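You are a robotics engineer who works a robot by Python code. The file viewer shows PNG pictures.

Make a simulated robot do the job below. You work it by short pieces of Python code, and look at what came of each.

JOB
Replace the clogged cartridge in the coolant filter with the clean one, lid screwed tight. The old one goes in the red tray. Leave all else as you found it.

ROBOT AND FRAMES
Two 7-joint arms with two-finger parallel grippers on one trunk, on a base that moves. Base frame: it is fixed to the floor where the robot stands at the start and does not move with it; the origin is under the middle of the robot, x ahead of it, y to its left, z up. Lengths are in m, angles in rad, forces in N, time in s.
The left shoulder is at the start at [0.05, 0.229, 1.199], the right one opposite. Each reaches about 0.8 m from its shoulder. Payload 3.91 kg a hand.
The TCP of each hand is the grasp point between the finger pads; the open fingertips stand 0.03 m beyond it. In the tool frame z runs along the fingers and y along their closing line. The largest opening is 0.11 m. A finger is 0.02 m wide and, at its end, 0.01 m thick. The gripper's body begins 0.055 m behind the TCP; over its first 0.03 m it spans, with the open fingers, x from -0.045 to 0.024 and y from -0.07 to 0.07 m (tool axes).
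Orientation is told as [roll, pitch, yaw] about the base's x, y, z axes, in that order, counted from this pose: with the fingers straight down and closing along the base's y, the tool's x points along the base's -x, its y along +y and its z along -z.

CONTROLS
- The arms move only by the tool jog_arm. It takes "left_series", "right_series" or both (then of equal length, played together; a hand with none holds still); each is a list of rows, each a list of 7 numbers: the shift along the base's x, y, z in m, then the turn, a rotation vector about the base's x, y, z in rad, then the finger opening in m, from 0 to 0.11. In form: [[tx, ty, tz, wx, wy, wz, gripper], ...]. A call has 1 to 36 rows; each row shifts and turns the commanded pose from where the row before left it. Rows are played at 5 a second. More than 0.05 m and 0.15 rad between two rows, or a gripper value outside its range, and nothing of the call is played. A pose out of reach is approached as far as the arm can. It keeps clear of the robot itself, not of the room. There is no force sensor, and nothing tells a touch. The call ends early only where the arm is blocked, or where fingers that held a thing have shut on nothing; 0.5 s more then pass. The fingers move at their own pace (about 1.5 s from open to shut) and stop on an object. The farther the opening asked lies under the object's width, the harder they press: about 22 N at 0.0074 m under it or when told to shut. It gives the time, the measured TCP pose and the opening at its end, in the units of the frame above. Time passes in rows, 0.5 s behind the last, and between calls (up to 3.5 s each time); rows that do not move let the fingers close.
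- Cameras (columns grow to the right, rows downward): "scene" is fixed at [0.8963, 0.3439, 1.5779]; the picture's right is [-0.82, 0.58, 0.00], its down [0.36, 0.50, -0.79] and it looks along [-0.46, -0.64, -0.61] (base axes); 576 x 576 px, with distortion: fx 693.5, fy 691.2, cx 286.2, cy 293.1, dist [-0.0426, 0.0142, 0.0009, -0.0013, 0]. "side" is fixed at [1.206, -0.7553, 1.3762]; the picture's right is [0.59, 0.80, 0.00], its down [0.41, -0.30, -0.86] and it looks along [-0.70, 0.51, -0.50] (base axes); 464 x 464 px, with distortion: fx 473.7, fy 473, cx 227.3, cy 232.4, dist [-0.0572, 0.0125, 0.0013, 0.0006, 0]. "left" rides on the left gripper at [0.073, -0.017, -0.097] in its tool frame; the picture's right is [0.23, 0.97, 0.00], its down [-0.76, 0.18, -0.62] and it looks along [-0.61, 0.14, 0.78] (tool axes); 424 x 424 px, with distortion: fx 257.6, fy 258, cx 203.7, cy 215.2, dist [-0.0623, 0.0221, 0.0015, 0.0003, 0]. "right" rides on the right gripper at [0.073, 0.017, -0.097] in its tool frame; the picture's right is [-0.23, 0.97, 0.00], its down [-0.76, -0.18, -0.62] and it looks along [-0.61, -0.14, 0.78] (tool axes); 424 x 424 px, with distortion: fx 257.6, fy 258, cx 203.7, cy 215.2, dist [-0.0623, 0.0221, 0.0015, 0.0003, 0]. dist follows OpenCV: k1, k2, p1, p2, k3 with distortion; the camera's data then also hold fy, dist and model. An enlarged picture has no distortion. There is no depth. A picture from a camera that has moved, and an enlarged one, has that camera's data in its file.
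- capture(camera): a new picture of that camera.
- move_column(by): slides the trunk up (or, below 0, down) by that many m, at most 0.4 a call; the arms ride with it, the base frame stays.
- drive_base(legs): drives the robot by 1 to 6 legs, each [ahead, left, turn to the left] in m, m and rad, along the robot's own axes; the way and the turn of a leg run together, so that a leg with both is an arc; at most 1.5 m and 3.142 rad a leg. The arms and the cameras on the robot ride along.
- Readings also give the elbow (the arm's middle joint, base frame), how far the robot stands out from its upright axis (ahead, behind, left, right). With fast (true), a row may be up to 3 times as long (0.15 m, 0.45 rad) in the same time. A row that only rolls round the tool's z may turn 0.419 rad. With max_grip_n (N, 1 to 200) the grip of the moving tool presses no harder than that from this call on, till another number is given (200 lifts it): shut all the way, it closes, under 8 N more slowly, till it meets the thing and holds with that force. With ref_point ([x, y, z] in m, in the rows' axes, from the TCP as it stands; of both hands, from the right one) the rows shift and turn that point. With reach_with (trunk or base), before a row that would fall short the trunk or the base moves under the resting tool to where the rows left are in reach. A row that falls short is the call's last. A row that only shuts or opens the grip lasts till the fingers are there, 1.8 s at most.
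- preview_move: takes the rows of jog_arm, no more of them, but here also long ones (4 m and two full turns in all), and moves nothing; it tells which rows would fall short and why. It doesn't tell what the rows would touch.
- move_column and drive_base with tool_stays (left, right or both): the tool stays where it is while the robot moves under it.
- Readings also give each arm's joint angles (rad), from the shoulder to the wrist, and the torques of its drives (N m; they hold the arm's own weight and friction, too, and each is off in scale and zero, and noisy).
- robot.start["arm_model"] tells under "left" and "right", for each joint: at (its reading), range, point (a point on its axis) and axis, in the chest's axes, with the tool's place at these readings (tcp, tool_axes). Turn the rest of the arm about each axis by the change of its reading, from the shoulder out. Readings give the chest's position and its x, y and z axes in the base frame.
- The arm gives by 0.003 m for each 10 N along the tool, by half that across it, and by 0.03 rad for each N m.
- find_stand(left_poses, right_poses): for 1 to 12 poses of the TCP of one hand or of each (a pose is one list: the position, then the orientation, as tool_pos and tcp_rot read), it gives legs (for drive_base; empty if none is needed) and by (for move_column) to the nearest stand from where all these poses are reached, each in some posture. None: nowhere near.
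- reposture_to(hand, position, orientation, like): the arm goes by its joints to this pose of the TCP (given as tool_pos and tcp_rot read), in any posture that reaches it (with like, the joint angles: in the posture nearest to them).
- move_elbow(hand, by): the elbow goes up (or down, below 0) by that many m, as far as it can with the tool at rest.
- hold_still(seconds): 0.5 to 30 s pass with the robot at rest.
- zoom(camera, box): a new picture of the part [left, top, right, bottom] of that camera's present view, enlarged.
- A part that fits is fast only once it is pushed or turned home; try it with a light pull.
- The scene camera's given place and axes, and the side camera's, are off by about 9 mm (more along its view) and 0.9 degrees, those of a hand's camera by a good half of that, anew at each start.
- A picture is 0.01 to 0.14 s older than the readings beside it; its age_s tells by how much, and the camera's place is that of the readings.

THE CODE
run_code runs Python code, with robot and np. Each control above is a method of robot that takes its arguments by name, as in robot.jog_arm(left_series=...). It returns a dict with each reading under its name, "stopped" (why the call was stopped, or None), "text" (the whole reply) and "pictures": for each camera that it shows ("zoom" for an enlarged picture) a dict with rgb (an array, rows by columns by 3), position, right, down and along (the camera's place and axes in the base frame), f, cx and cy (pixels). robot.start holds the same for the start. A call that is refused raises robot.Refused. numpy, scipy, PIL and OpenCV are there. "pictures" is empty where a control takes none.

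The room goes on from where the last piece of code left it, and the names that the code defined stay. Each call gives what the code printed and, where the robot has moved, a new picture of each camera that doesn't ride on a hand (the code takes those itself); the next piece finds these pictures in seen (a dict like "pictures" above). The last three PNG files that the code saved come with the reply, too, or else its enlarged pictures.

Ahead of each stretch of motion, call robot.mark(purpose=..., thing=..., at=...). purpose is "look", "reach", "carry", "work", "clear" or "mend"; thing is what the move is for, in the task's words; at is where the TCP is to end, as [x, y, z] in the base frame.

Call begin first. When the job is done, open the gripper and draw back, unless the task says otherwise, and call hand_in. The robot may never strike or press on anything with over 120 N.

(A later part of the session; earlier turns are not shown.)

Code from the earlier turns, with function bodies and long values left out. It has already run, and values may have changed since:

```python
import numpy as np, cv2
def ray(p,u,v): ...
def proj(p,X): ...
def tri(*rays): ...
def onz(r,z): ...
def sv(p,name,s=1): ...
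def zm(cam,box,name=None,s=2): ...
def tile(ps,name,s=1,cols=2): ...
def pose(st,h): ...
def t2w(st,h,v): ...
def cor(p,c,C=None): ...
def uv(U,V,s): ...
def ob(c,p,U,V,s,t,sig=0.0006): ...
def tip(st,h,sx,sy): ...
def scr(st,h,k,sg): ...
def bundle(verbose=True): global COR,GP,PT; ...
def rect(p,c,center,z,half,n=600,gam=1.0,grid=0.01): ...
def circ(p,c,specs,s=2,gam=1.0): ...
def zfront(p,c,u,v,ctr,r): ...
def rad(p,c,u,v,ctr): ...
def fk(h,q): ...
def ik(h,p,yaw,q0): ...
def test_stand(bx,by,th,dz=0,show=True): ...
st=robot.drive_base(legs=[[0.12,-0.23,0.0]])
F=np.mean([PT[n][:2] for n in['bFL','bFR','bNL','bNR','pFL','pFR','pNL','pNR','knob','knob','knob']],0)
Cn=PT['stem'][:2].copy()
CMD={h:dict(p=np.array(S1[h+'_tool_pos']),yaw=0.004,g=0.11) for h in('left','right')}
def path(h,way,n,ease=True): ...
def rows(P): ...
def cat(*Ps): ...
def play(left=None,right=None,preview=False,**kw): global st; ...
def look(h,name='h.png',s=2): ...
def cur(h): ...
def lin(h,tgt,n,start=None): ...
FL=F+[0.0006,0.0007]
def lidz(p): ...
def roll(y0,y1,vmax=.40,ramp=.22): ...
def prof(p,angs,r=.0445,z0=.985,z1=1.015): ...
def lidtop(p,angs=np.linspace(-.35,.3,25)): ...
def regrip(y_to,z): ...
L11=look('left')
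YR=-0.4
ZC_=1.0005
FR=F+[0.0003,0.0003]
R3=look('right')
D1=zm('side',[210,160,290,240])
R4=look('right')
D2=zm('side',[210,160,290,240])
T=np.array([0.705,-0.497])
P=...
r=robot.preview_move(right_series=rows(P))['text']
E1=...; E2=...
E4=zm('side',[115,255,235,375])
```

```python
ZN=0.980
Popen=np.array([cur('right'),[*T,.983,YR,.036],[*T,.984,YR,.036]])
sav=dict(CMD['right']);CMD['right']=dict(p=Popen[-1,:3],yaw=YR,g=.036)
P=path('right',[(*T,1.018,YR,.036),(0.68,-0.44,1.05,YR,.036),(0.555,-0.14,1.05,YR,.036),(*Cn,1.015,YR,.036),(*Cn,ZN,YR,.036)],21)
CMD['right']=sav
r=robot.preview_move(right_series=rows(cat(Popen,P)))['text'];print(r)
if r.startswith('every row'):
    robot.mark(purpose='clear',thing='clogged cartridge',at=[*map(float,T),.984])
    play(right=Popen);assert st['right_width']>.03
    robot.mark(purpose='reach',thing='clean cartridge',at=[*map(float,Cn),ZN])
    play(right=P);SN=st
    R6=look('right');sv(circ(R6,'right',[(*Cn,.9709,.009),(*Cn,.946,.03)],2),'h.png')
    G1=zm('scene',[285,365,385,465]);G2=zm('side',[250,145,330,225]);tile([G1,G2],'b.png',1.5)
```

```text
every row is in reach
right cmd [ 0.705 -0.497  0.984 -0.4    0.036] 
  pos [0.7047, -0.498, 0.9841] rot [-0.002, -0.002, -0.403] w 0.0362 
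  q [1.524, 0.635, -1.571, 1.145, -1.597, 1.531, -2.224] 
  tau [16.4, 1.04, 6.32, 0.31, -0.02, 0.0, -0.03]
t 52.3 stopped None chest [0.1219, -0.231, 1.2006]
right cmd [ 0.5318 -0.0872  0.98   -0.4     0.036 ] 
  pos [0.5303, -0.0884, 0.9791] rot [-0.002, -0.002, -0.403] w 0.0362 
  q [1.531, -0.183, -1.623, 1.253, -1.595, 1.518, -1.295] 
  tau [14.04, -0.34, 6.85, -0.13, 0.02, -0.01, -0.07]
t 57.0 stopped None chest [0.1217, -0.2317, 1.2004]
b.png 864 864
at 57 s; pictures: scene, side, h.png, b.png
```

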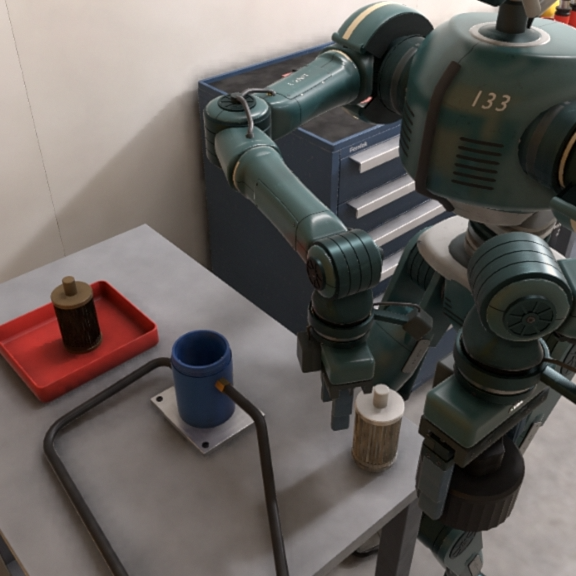

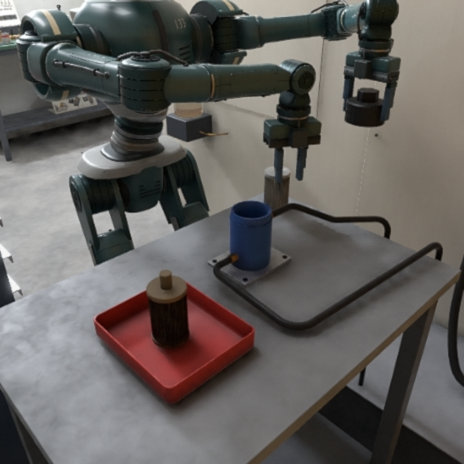

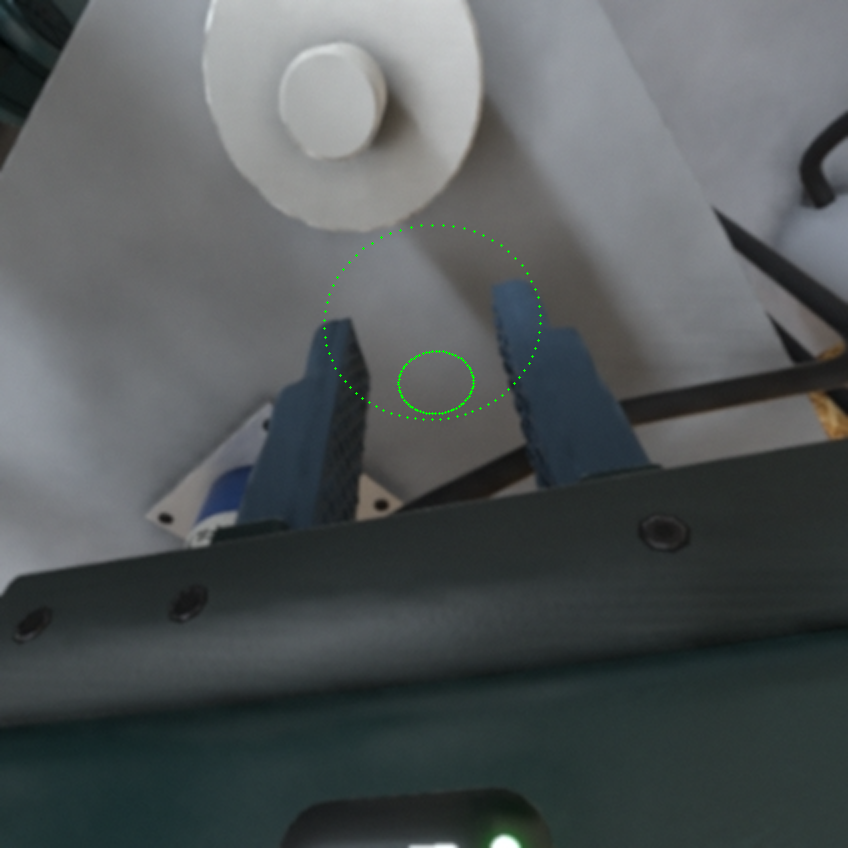

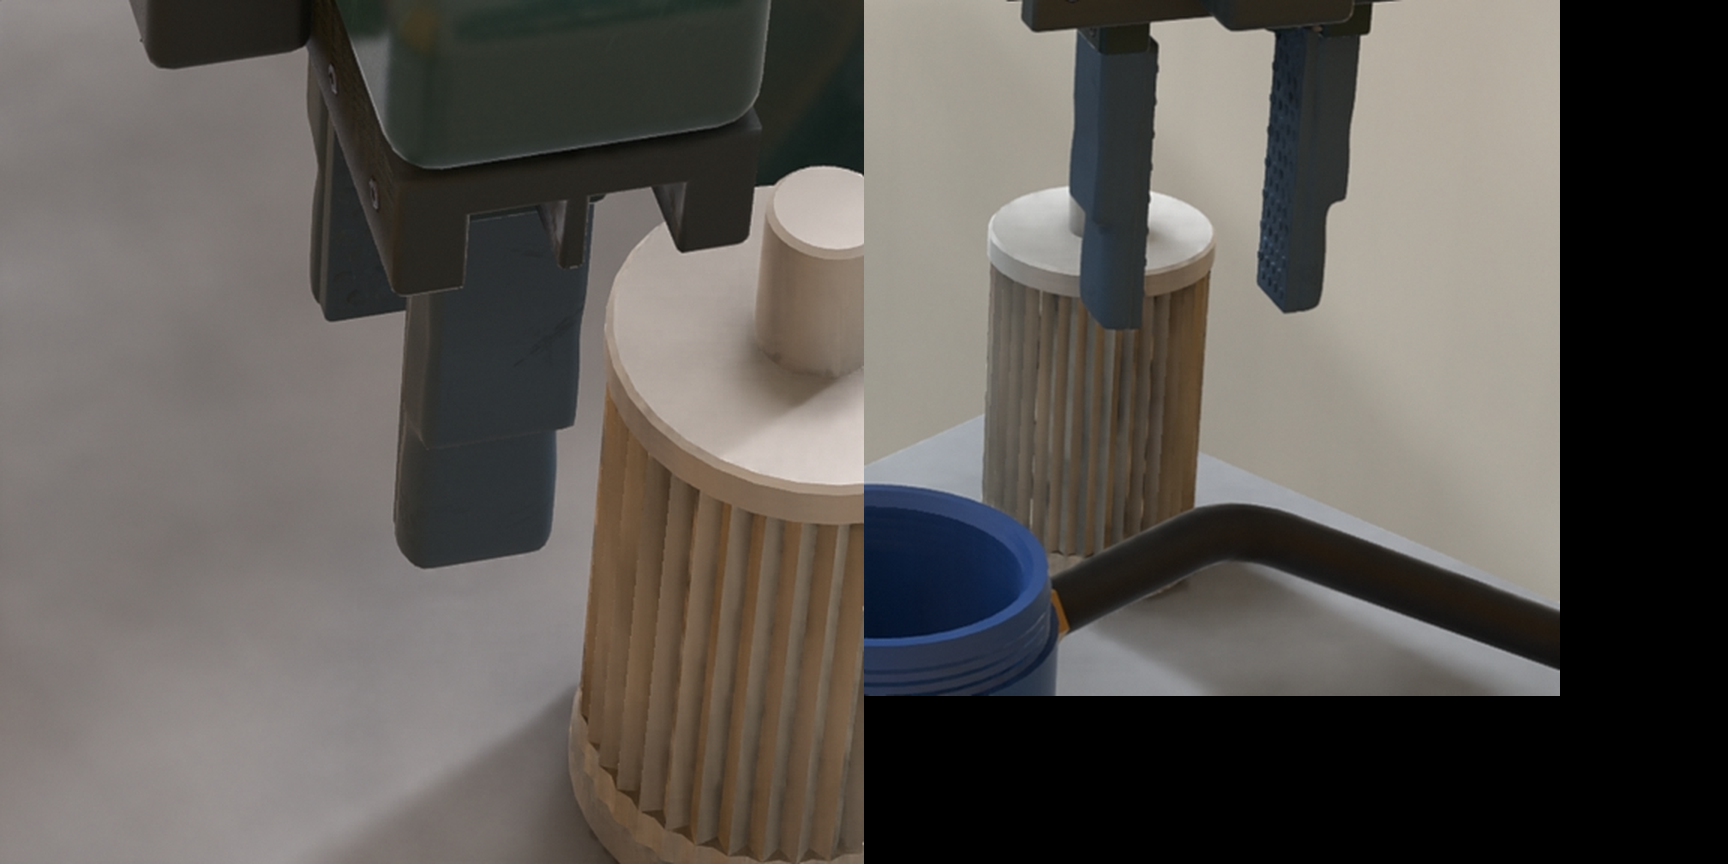

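```python
H1=zm('scene',[325,375,430,480]);H2=zm('side',[238,145,318,225]);H3=zm('right',[95,0,250,155])
tile([H1,H2],'b.png',1.5);sv(H3,'h.png',1.5)
print(onz(ray(cor(R6,'right'),*uv(330,104,2)),.9709),onz(ray(cor(G1,'scene'),*uv(824,208,1.5)),.9709))
print(tri(ray(cor(R6,'right'),*uv(330,104,2)),ray(cor(G1,'scene'),*uv(824,208,1.5))))
print('cap centre side',onz(ray(cor(G2,'side'),*uv(1102-864,231,1.5)),.9465))
```

```text
b.png 864 864
[ 0.4729 -0.0686  0.9709] [ 0.4757 -0.0714  0.9709]
(array([ 0.474 , -0.0704,  0.9698]), [0.0019383812322927203, 0.0019383812322927836])
cap centre side [ 0.4759 -0.0723  0.9465]
at 57 s; pictures: b.png, h.png
```

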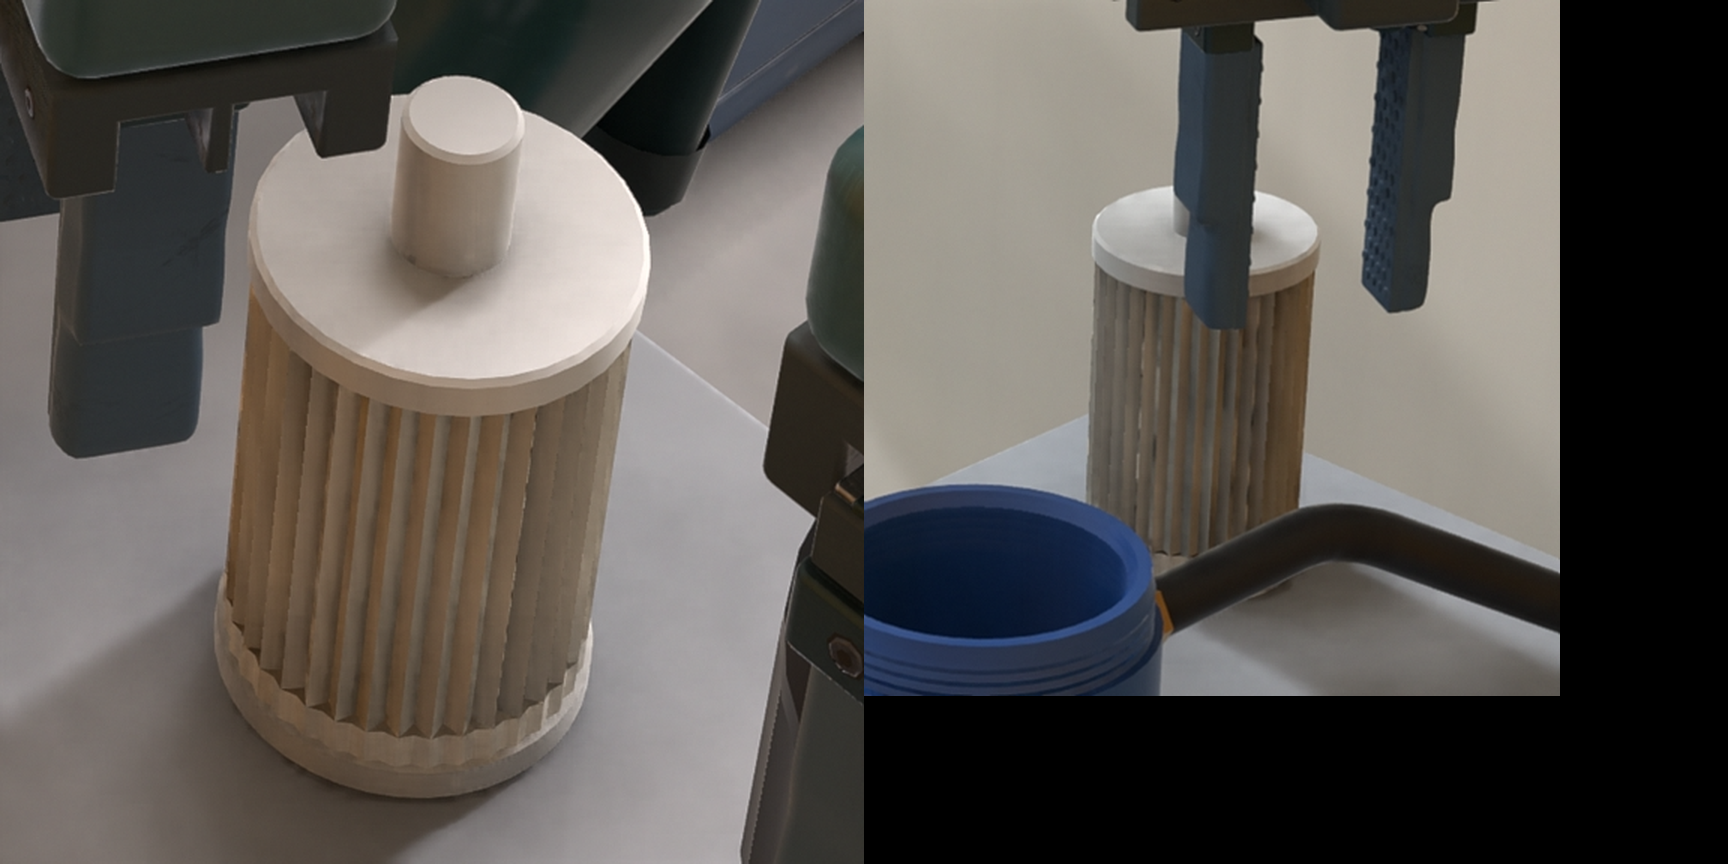

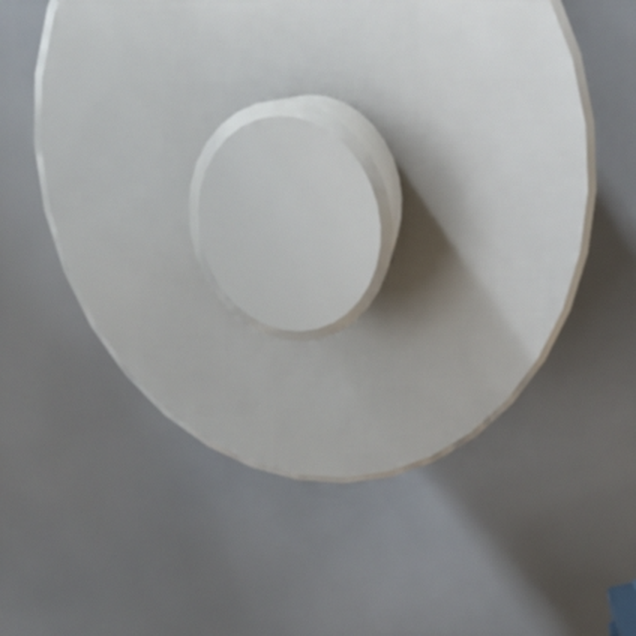

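```python
Cn0=Cn.copy()
X=onz(ray(cor(H1,'scene'),*uv(463,115,1.5)),.9709);X2=tri(ray(cor(H1,'scene'),*uv(450,237,1.5)),ray(cor(H2,'side'),*uv(1206-864,228,1.5)));print(X,X2)
Cn=np.array([0.4755,-0.0712])
tx=np.array([-np.cos(.4),np.sin(.4)])
P=path('right',[(*(Cn-.043*tx),.990,YR,.04),(*(Cn-.010*tx),.989,YR,.04),(*Cn,ZN,YR,.04)],7)
r=robot.preview_move(right_series=rows(P))['text'];print(r)
if r.startswith('every row'):
    robot.mark(purpose='mend',thing='clean cartridge',at=[*map(float,Cn),ZN])
    play(right=P);SN=st
    R7=look('right');tile([R3,R7],'h.png',1.8)
    G1=zm('scene',[325,360,435,470]);G2=zm('side',[238,135,318,215]);tile([G1,G2],'b.png',1.5)
```

```text
[ 0.4749 -0.0709  0.9709] (array([ 0.4748, -0.0707,  0.9458]), [0.0006743746691696951, 0.000674374669169867])
every row is in reach
right cmd [ 0.4755 -0.0712  0.98   -0.4     0.04  ] 
  pos [0.4738, -0.072, 0.9789] rot [-0.002, -0.004, -0.403] w 0.0403 
  q [1.531, -0.222, -1.63, 1.395, -1.6, 1.518, -1.117] 
  tau [12.53, 0.12, 6.97, -0.25, 0.05, -0.08, -0.09]
t 58.8 stopped None chest [0.1218, -0.2318, 1.2004]
h.png 763 763
b.png 864 864
at 59 s; pictures: scene, side, h.png, b.png
```

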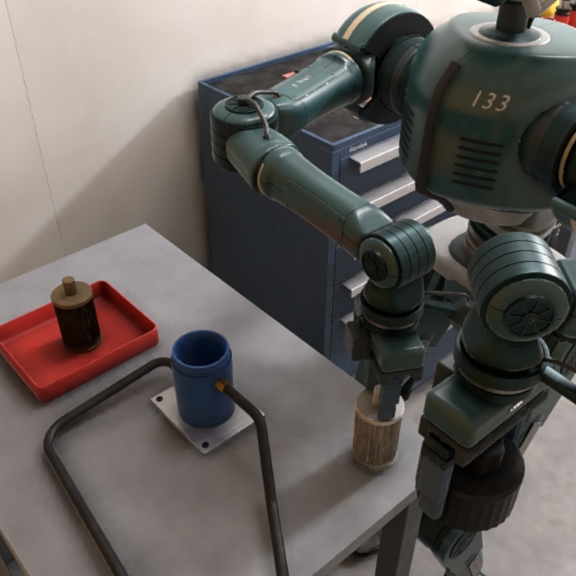

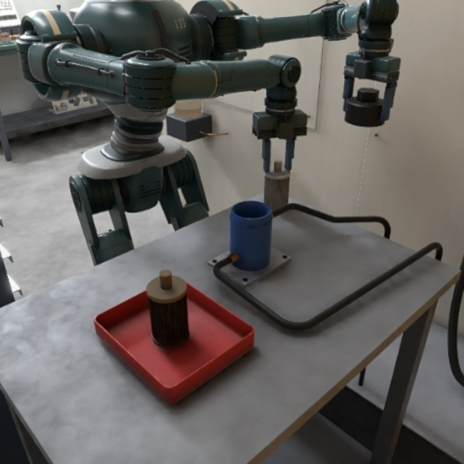

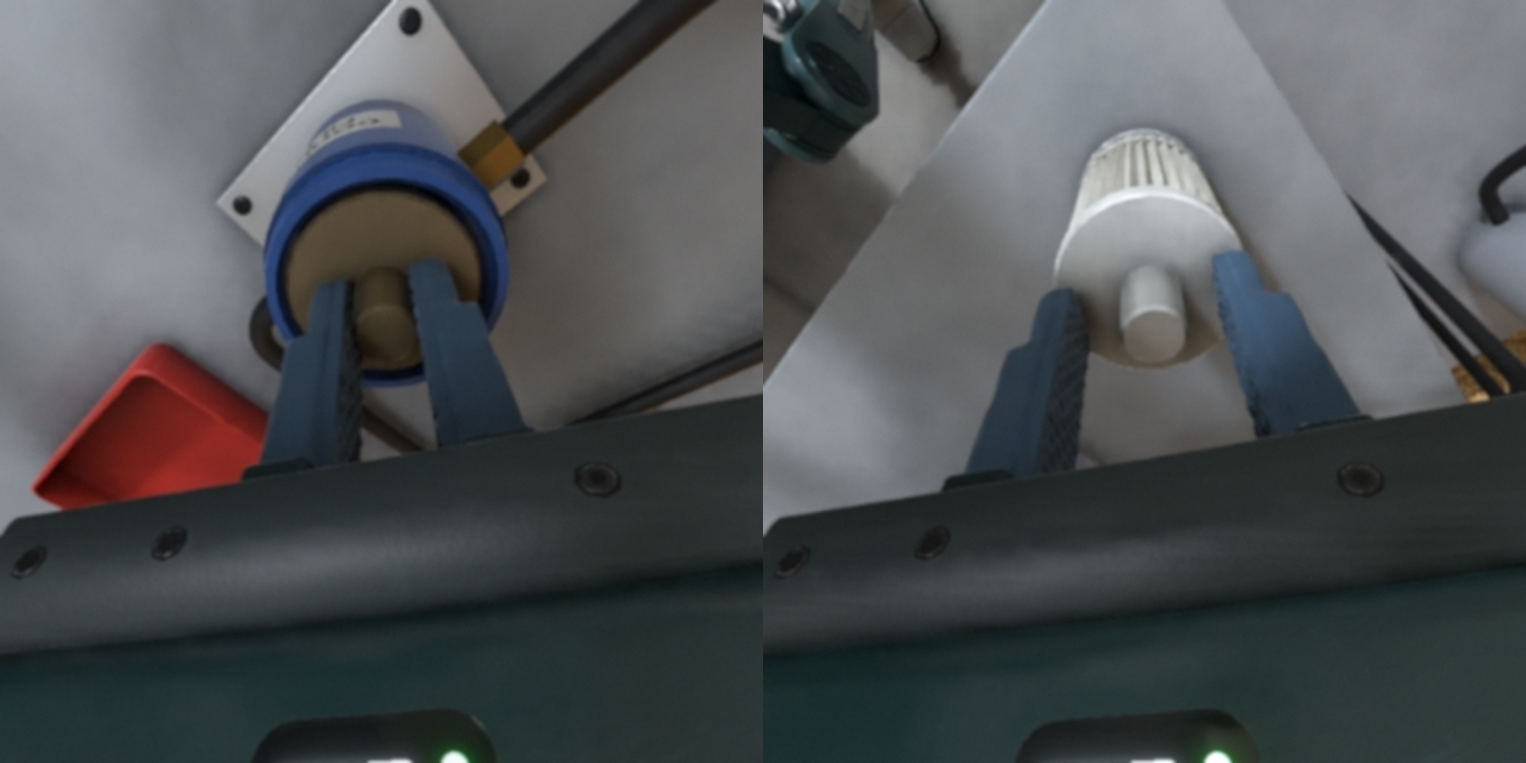

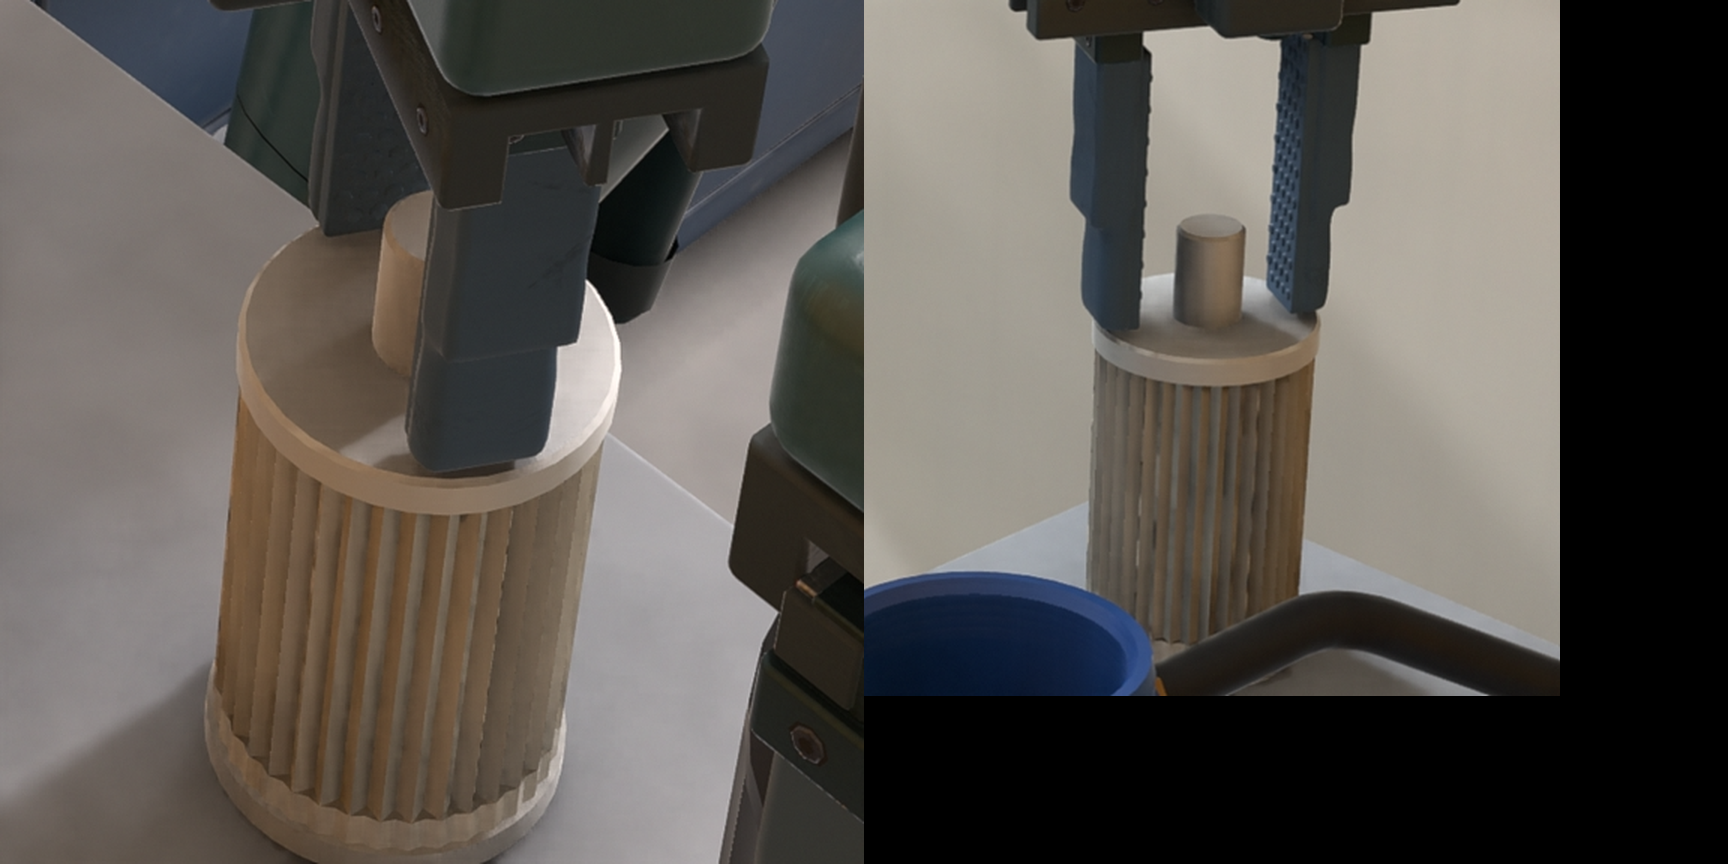

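```python
Cg=Cn+0.0012*np.array([.389,.921])
robot.mark(purpose='reach',thing='clean cartridge',at=[*map(float,Cg),ZN])
play(right=np.array([cur('right'),[*Cg,ZN,YR,.032],[*Cg,ZN,YR,0]]));SNG=st
assert 0.015<st['right_width']<0.02
R8=look('right')
robot.mark(purpose='carry',thing='clean cartridge',at=[*map(float,FR),ZC_])
d=FR-Cg
P=path('right',[(*Cg,1.01,YR,0),(*(Cg+.25*d),1.095,YR,0),(*(Cg+.65*d),1.126,YR,0),(*(Cg+.96*d),1.12,YR,0),(*FR,1.107,YR,0)],16)
r=robot.preview_move(right_series=rows(P))['text'];print(r)
if r.startswith('every row'):
    play(right=P);SI=st
    R9=look('right');tile([R8,R9],'h.png',1.8)
    I1=zm('scene',[125,245,270,390]);I2=zm('side',[200,130,300,230]);tile([I1,I2],'b.png',1.5)
```

```text
right cmd [ 0.476  -0.0701  0.98   -0.4     0.    ] 
  pos [0.4748, -0.0701, 0.9804] rot [-0.004, -0.002, -0.402] w 0.017 
  q [1.532, -0.225, -1.63, 1.388, -1.599, 1.518, -1.121] 
  tau [12.55, -0.03, 6.86, 0.08, 0.0, -0.05, -0.09]
t 59.5 stopped None chest [0.1218, -0.2318, 1.2004]
every row is in reach
right cmd [ 0.6153 -0.264   1.107  -0.4     0.    ] 
  pos [0.6128, -0.2659, 1.1065] rot [-0.001, -0.001, -0.401] w 0.017 
  q [1.695, 0.276, -1.44, 1.401, -1.48, 1.754, -1.593] 
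  tau [14.76, 0.65, 6.78, -0.71, -0.1, -0.17, -0.12]
t 63.1 stopped None chest [0.1219, -0.2319, 1.2004]
h.png 763 763
b.png 864 864
at 63 s; pictures: scene, side, h.png, b.png
```

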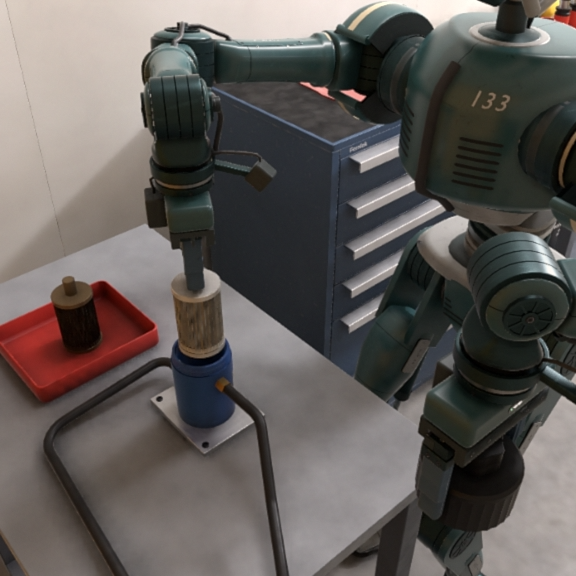

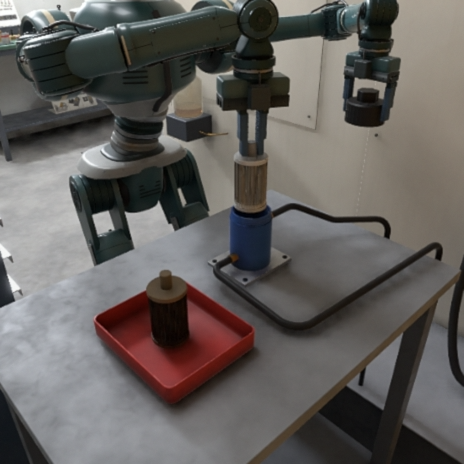

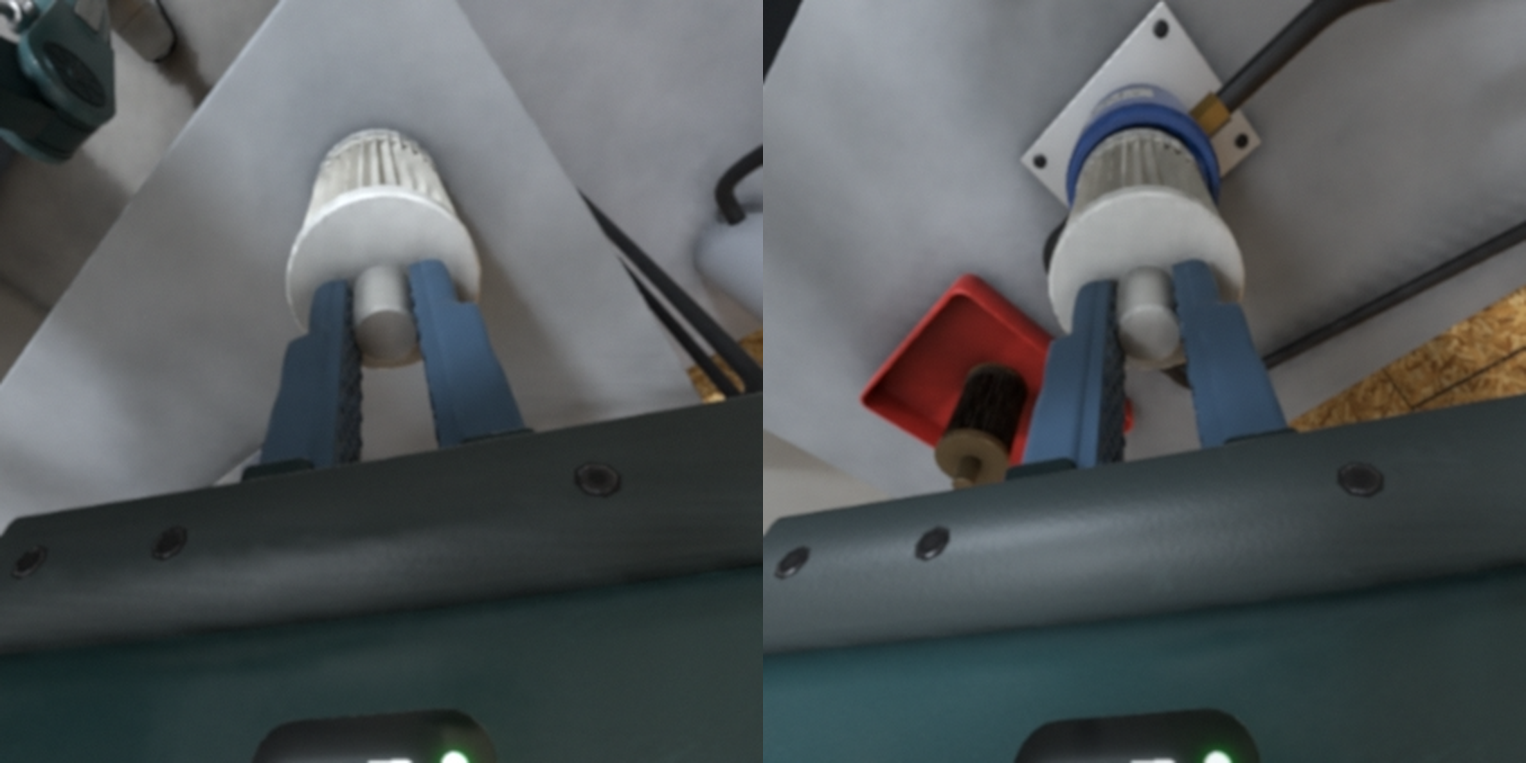

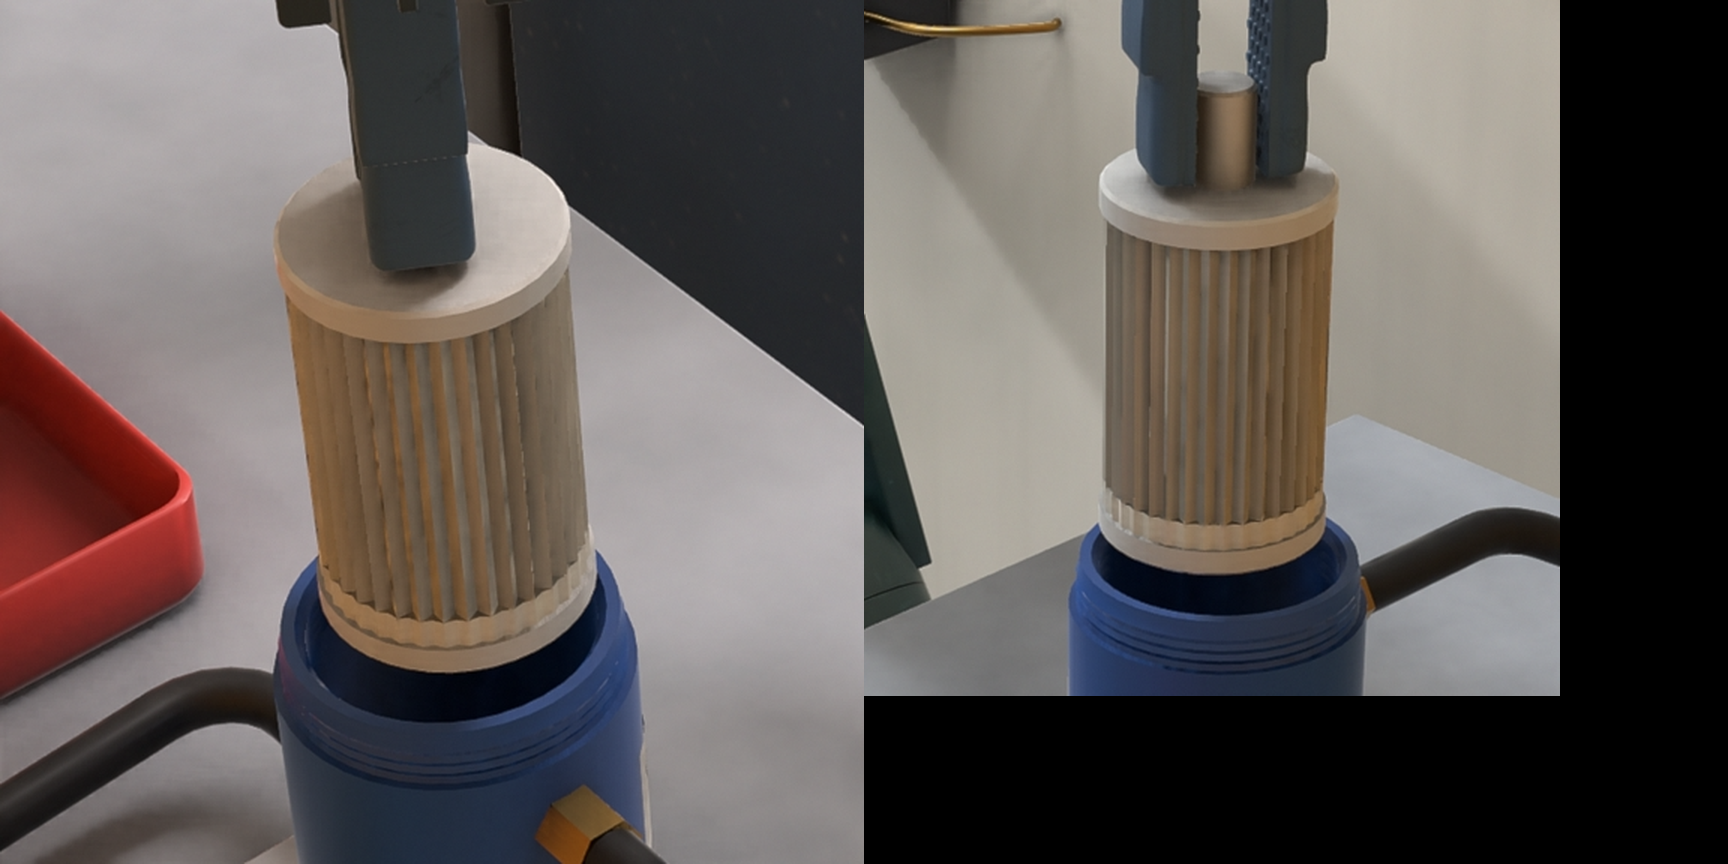

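```python
def centre(meas):
    A=[];b=[]
    for p,c,u1,u2,s in meas:
        q=cor(p,c);ds=[ray(q,*uv(*u,s))[1][:2] for u in(u1,u2)];d=sum(x/np.linalg.norm(x) for x in ds);d/=np.linalg.norm(d)
        n=np.array([-d[1],d[0]]);A.append(n);b.append(n@q['position'][:2])
    return np.linalg.lstsq(np.array(A),np.array(b),rcond=None)[0]
cb=centre([(I1,'scene',(318,582),(597,565),1.5),(I2,'side',(1098-864,518),(1327-864,518),1.5)])
ct=centre([(I1,'scene',(275,242),(571,222),1.5),(I2,'side',(1099-864,192),(1338-864,192),1.5)])
hb=centre([(I1,'scene',(274,672),(640,645),1.5),(I2,'side',(1068-864,620),(1365-864,625),1.5)])
hr=centre([(I1,'scene',(280,628),(623,603),1.5),(I2,'side',(1078-864,562),(1359-864,562),1.5)])
print('bottom',cb,'top',ct,'body',hb,'rim',hr,'F',F)
```

```text
bottom [ 0.6122 -0.2643] top [ 0.6118 -0.2644] body [ 0.6145 -0.2641] rim [ 0.6148 -0.2641] F [ 0.615  -0.2643]
at 63 s; pictures: none, as the robot has not moved
```

```python
FI=FR+[0.0026,0.0002]
P=np.array([cur('right')]+[[*FI,z,YR,0] for z in(1.104,1.099,1.093,1.085,1.074,1.062,1.05,1.04)])
play(right=P)
R10=look('right');tile([R9,R10],'h.png',1.8)
I3=zm('scene',[125,245,270,390]);I4=zm('side',[200,130,300,230]);tile([I3,I4],'b.png',1.5)
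```

```text
right cmd [ 0.6179 -0.2638  1.04   -0.4     0.    ] 
  pos [0.617, -0.2629, 1.0404] rot [-0.005, -0.002, -0.401] w 0.017 
  q [1.59, 0.286, -1.503, 1.428, -1.566, 1.649, -1.593] 
  tau [15.36, 0.76, 7.25, 0.11, -0.01, -0.12, -0.09]
t 65.1 stopped None chest [0.1219, -0.2318, 1.2004]
h.png 763 763
b.png 864 864
at 65 s; pictures: scene, side, h.png, b.png
```

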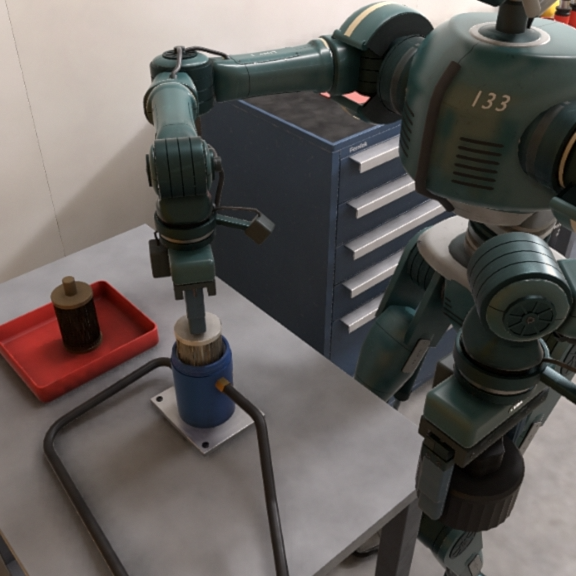

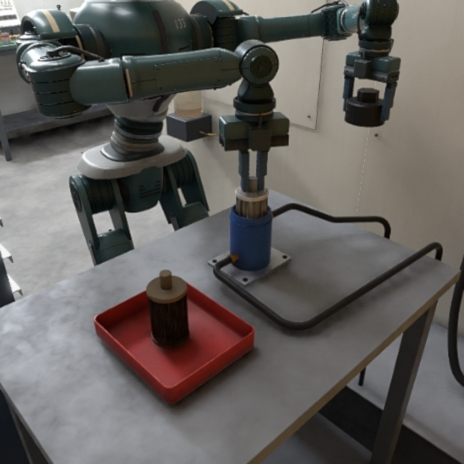

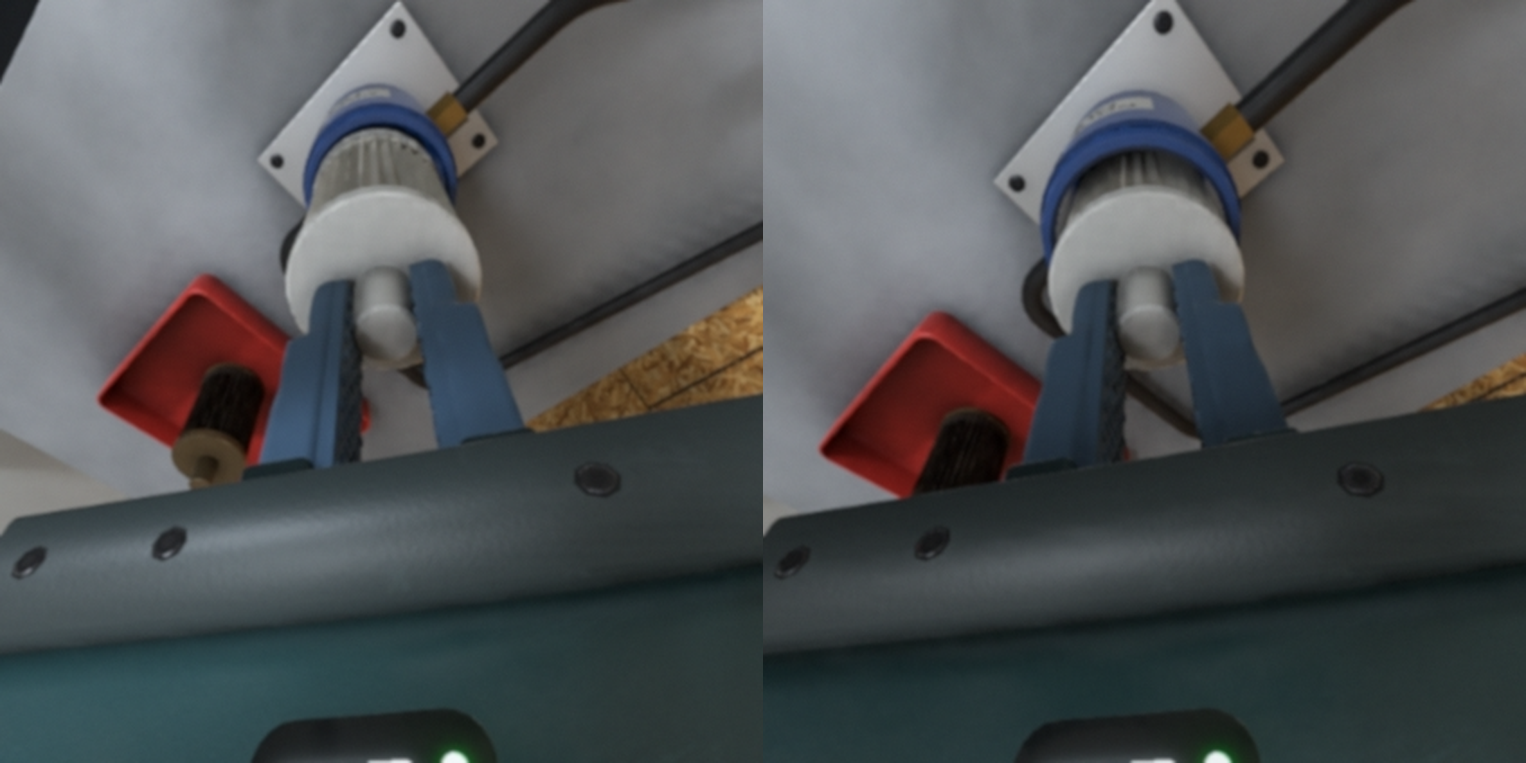

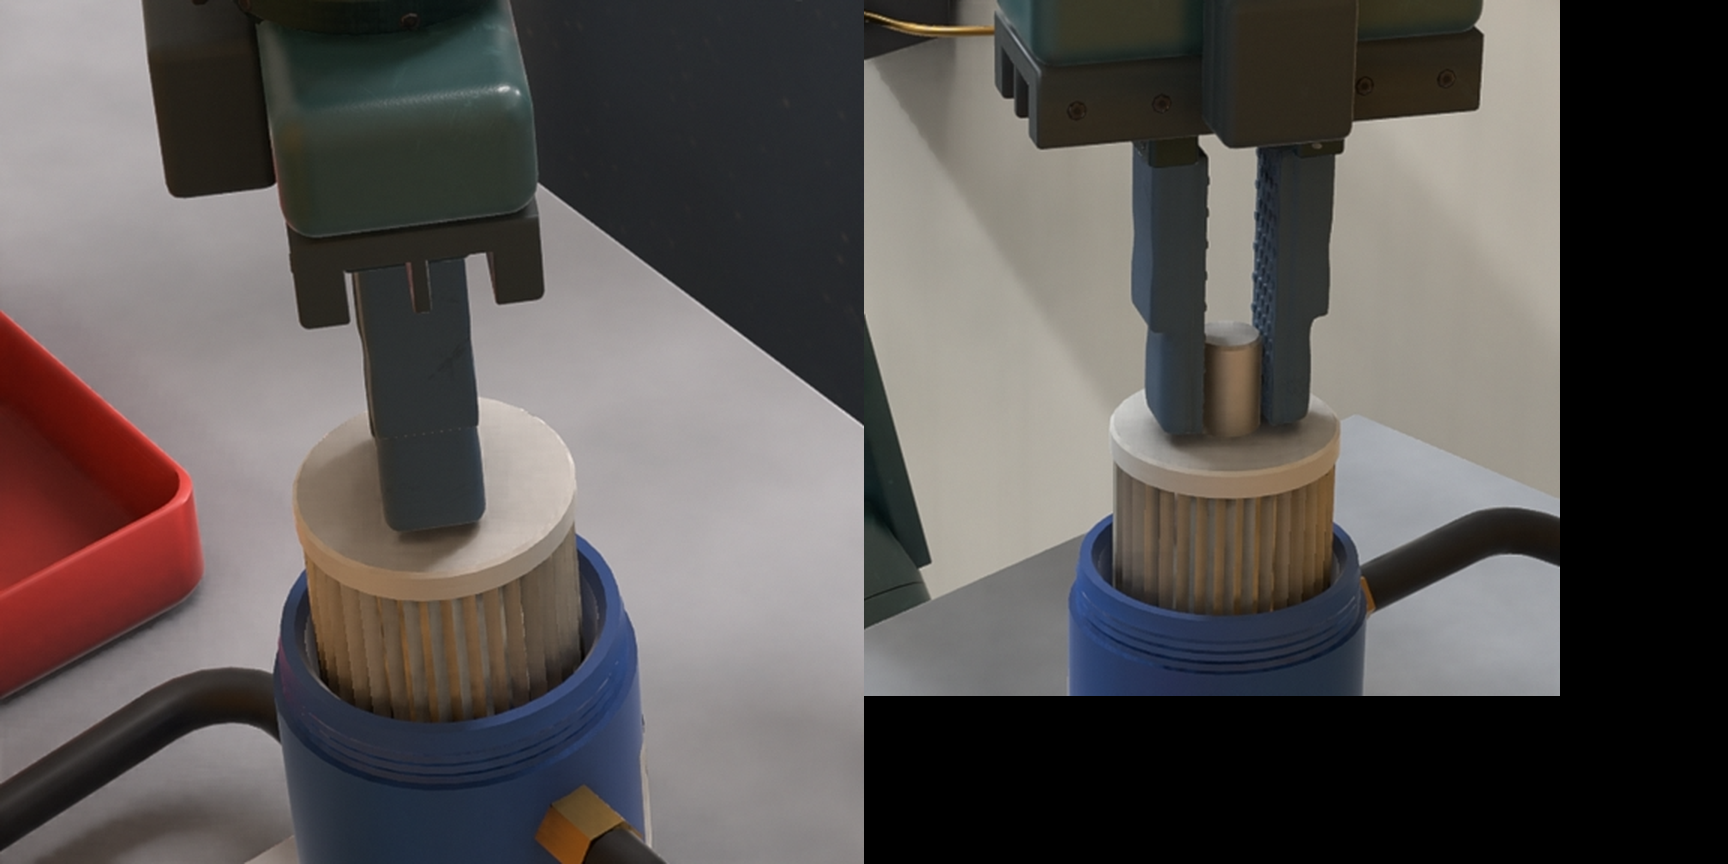

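```python
ct=centre([(I3,'scene',(293,502),(576,482),1.5),(I4,'side',(1110-864,435),(1340-864,435),1.5)]);print(ct)
FJ=FI+(hr-ct);print(FJ)
robot.mark(purpose='work',thing='clean cartridge',at=[*map(float,FJ),0.997])
P=np.array([cur('right'),[*(FI+FJ)/2,1.031,YR,0]]+[[*FJ,z,YR,0] for z in(1.02,1.01,1.003,0.999,0.997)])
play(right=P)
D3=zm('side',[210,160,290,240]);tile([D1,D3],'b.png',1.5)
R11=look('right');tile([R3,R11],'h.png',1.8)
```

```text
[ 0.6159 -0.2637]
[ 0.6168 -0.2641]
right cmd [ 0.6168 -0.2641  0.997  -0.4     0.    ] 
  pos [0.6166, -0.2653, 0.9994] rot [-0.003, -0.002, -0.401] w 0.017 
  q [1.525, 0.293, -1.539, 1.436, -1.618, 1.585, -1.593] 
  tau [13.7, 0.22, 4.98, -0.39, -0.14, -0.02, -0.03]
t 66.6 stopped None chest [0.1214, -0.2317, 1.2005]
b.png 696 696
h.png 763 763
at 67 s; pictures: scene, side, b.png, h.png
```

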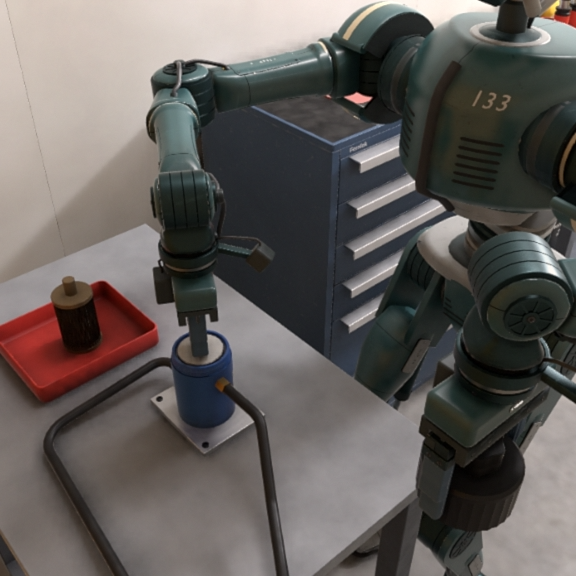

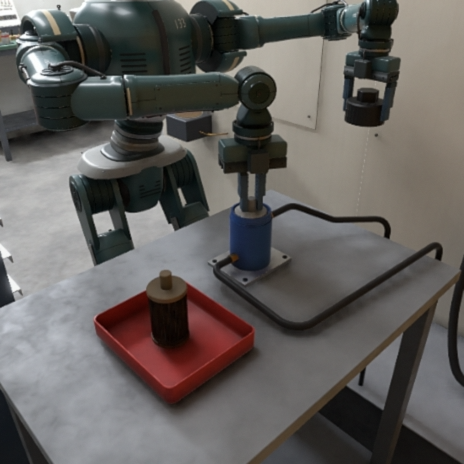

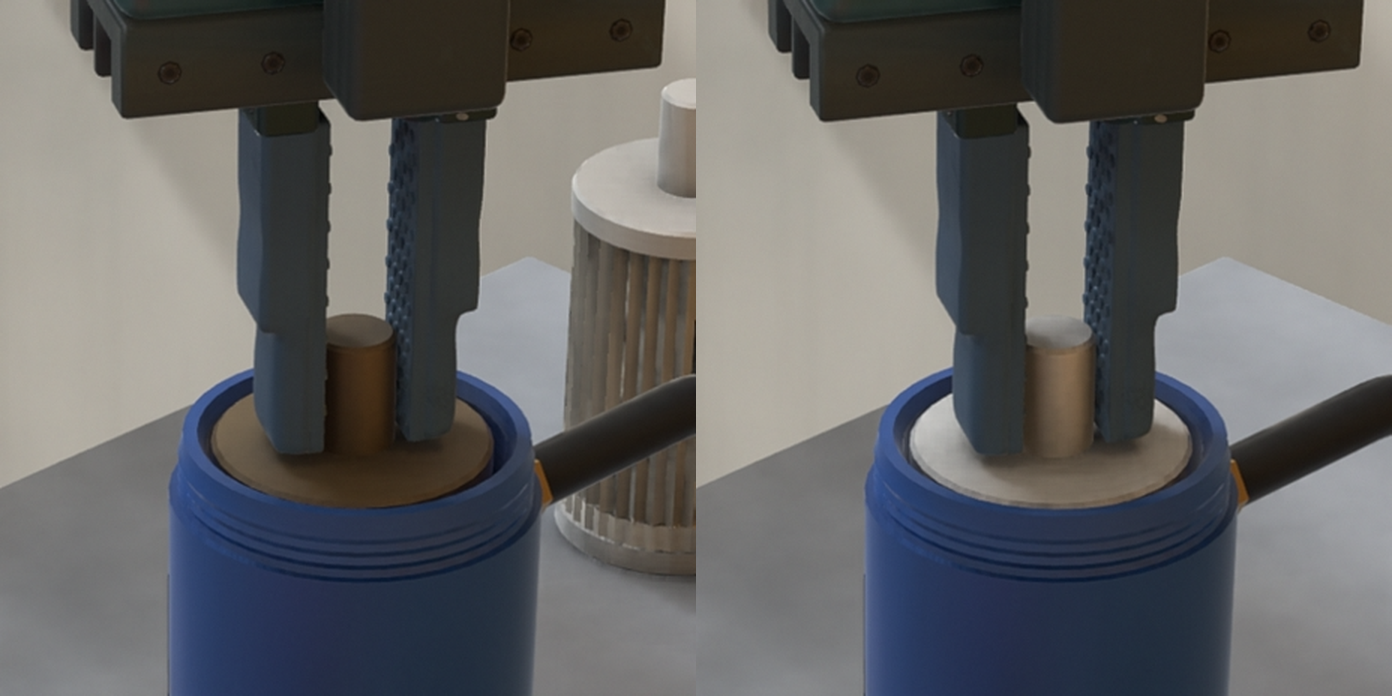

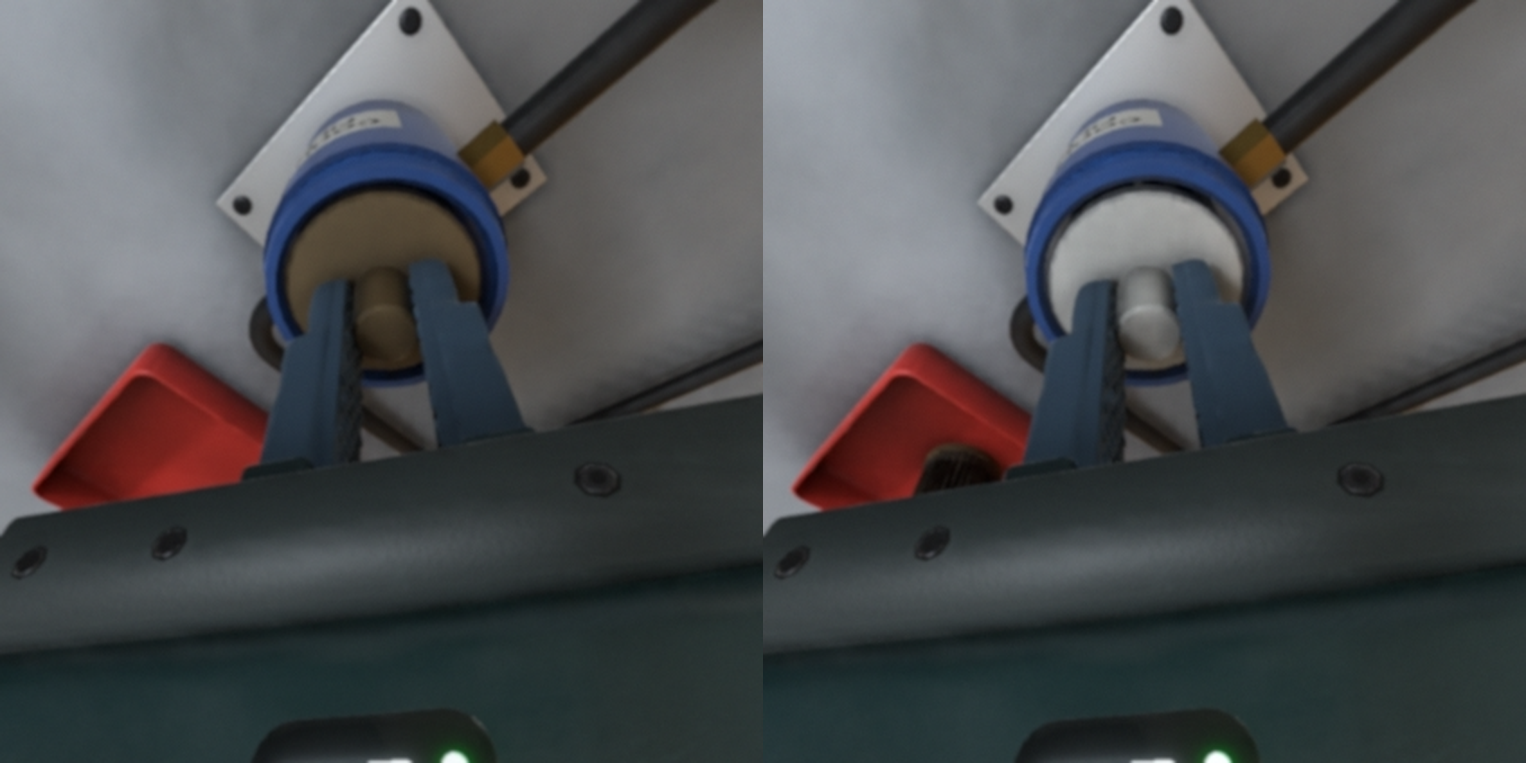

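```python
robot.mark(purpose='clear',thing='clean cartridge',at=[0.52,-0.57,1.09])
play(right=np.array([cur('right'),[*FJ,1.0,YR,.036],[*FJ,1.001,YR,.036],[*FJ,1.01,YR,.036],[*FJ,1.024,YR,.036],[*FJ,1.036,YR,.036]]))
assert st['right_width']>.03
D4=zm('side',[210,160,290,240]);D5=zm('scene',[145,290,255,400]);tile([D5,D4],'c.png',1.5)
PR=path('right',[(0.605,-0.30,1.068,YR,.036),(0.52,-0.57,1.09,YR,.036)],14)
PL=path('left',[(0.607,-0.21,1.088,4.8,0),(*FL,1.055,4.8,0),(*FL,1.02,4.8,0)],20)
print(np.round([np.linalg.norm(PL[i,:2]-PR[min(i,14),:2]) for i in range(len(PL))],3));print(PL[-7:,:3])
play(left=PL,right=PR,preview=True)
L12=look('left');tile([L11,L12],'h.png',1.8)
```

```text
right cmd [ 0.6168 -0.2641  1.036  -0.4     0.036 ] 
  pos [0.6153, -0.2645, 1.0363] rot [-0.005, -0.002, -0.401] w 0.0361 
  q [1.585, 0.293, -1.504, 1.438, -1.571, 1.646, -1.59] 
  tau [15.27, -0.11, 7.1, -0.34, 0.03, -0.05, -0.1]
t 68.0 stopped None chest [0.1217, -0.2318, 1.2004]
c.png 864 864
[0.39  0.387 0.383 0.38  0.379 0.379 0.379 0.381 0.383 0.386 0.388 0.39
 0.389 0.385 0.377 0.354 0.333 0.321 0.321 0.321 0.321]
[[ 0.6058 -0.203   1.0881]
 [ 0.6098 -0.2272  1.0845]
 [ 0.6136 -0.2509  1.0725]
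 [ 0.6155 -0.263   1.0585]
 [ 0.6156 -0.2636  1.045 ]
 [ 0.6156 -0.2636  1.0311]
 [ 0.6156 -0.2636  1.02  ]]
left max step 0.027909857317000505 0.0
right max step 0.03097034931230295 0.0
every row is in reach
h.png 763 763
at 68 s; pictures: scene, side, c.png, h.png
```

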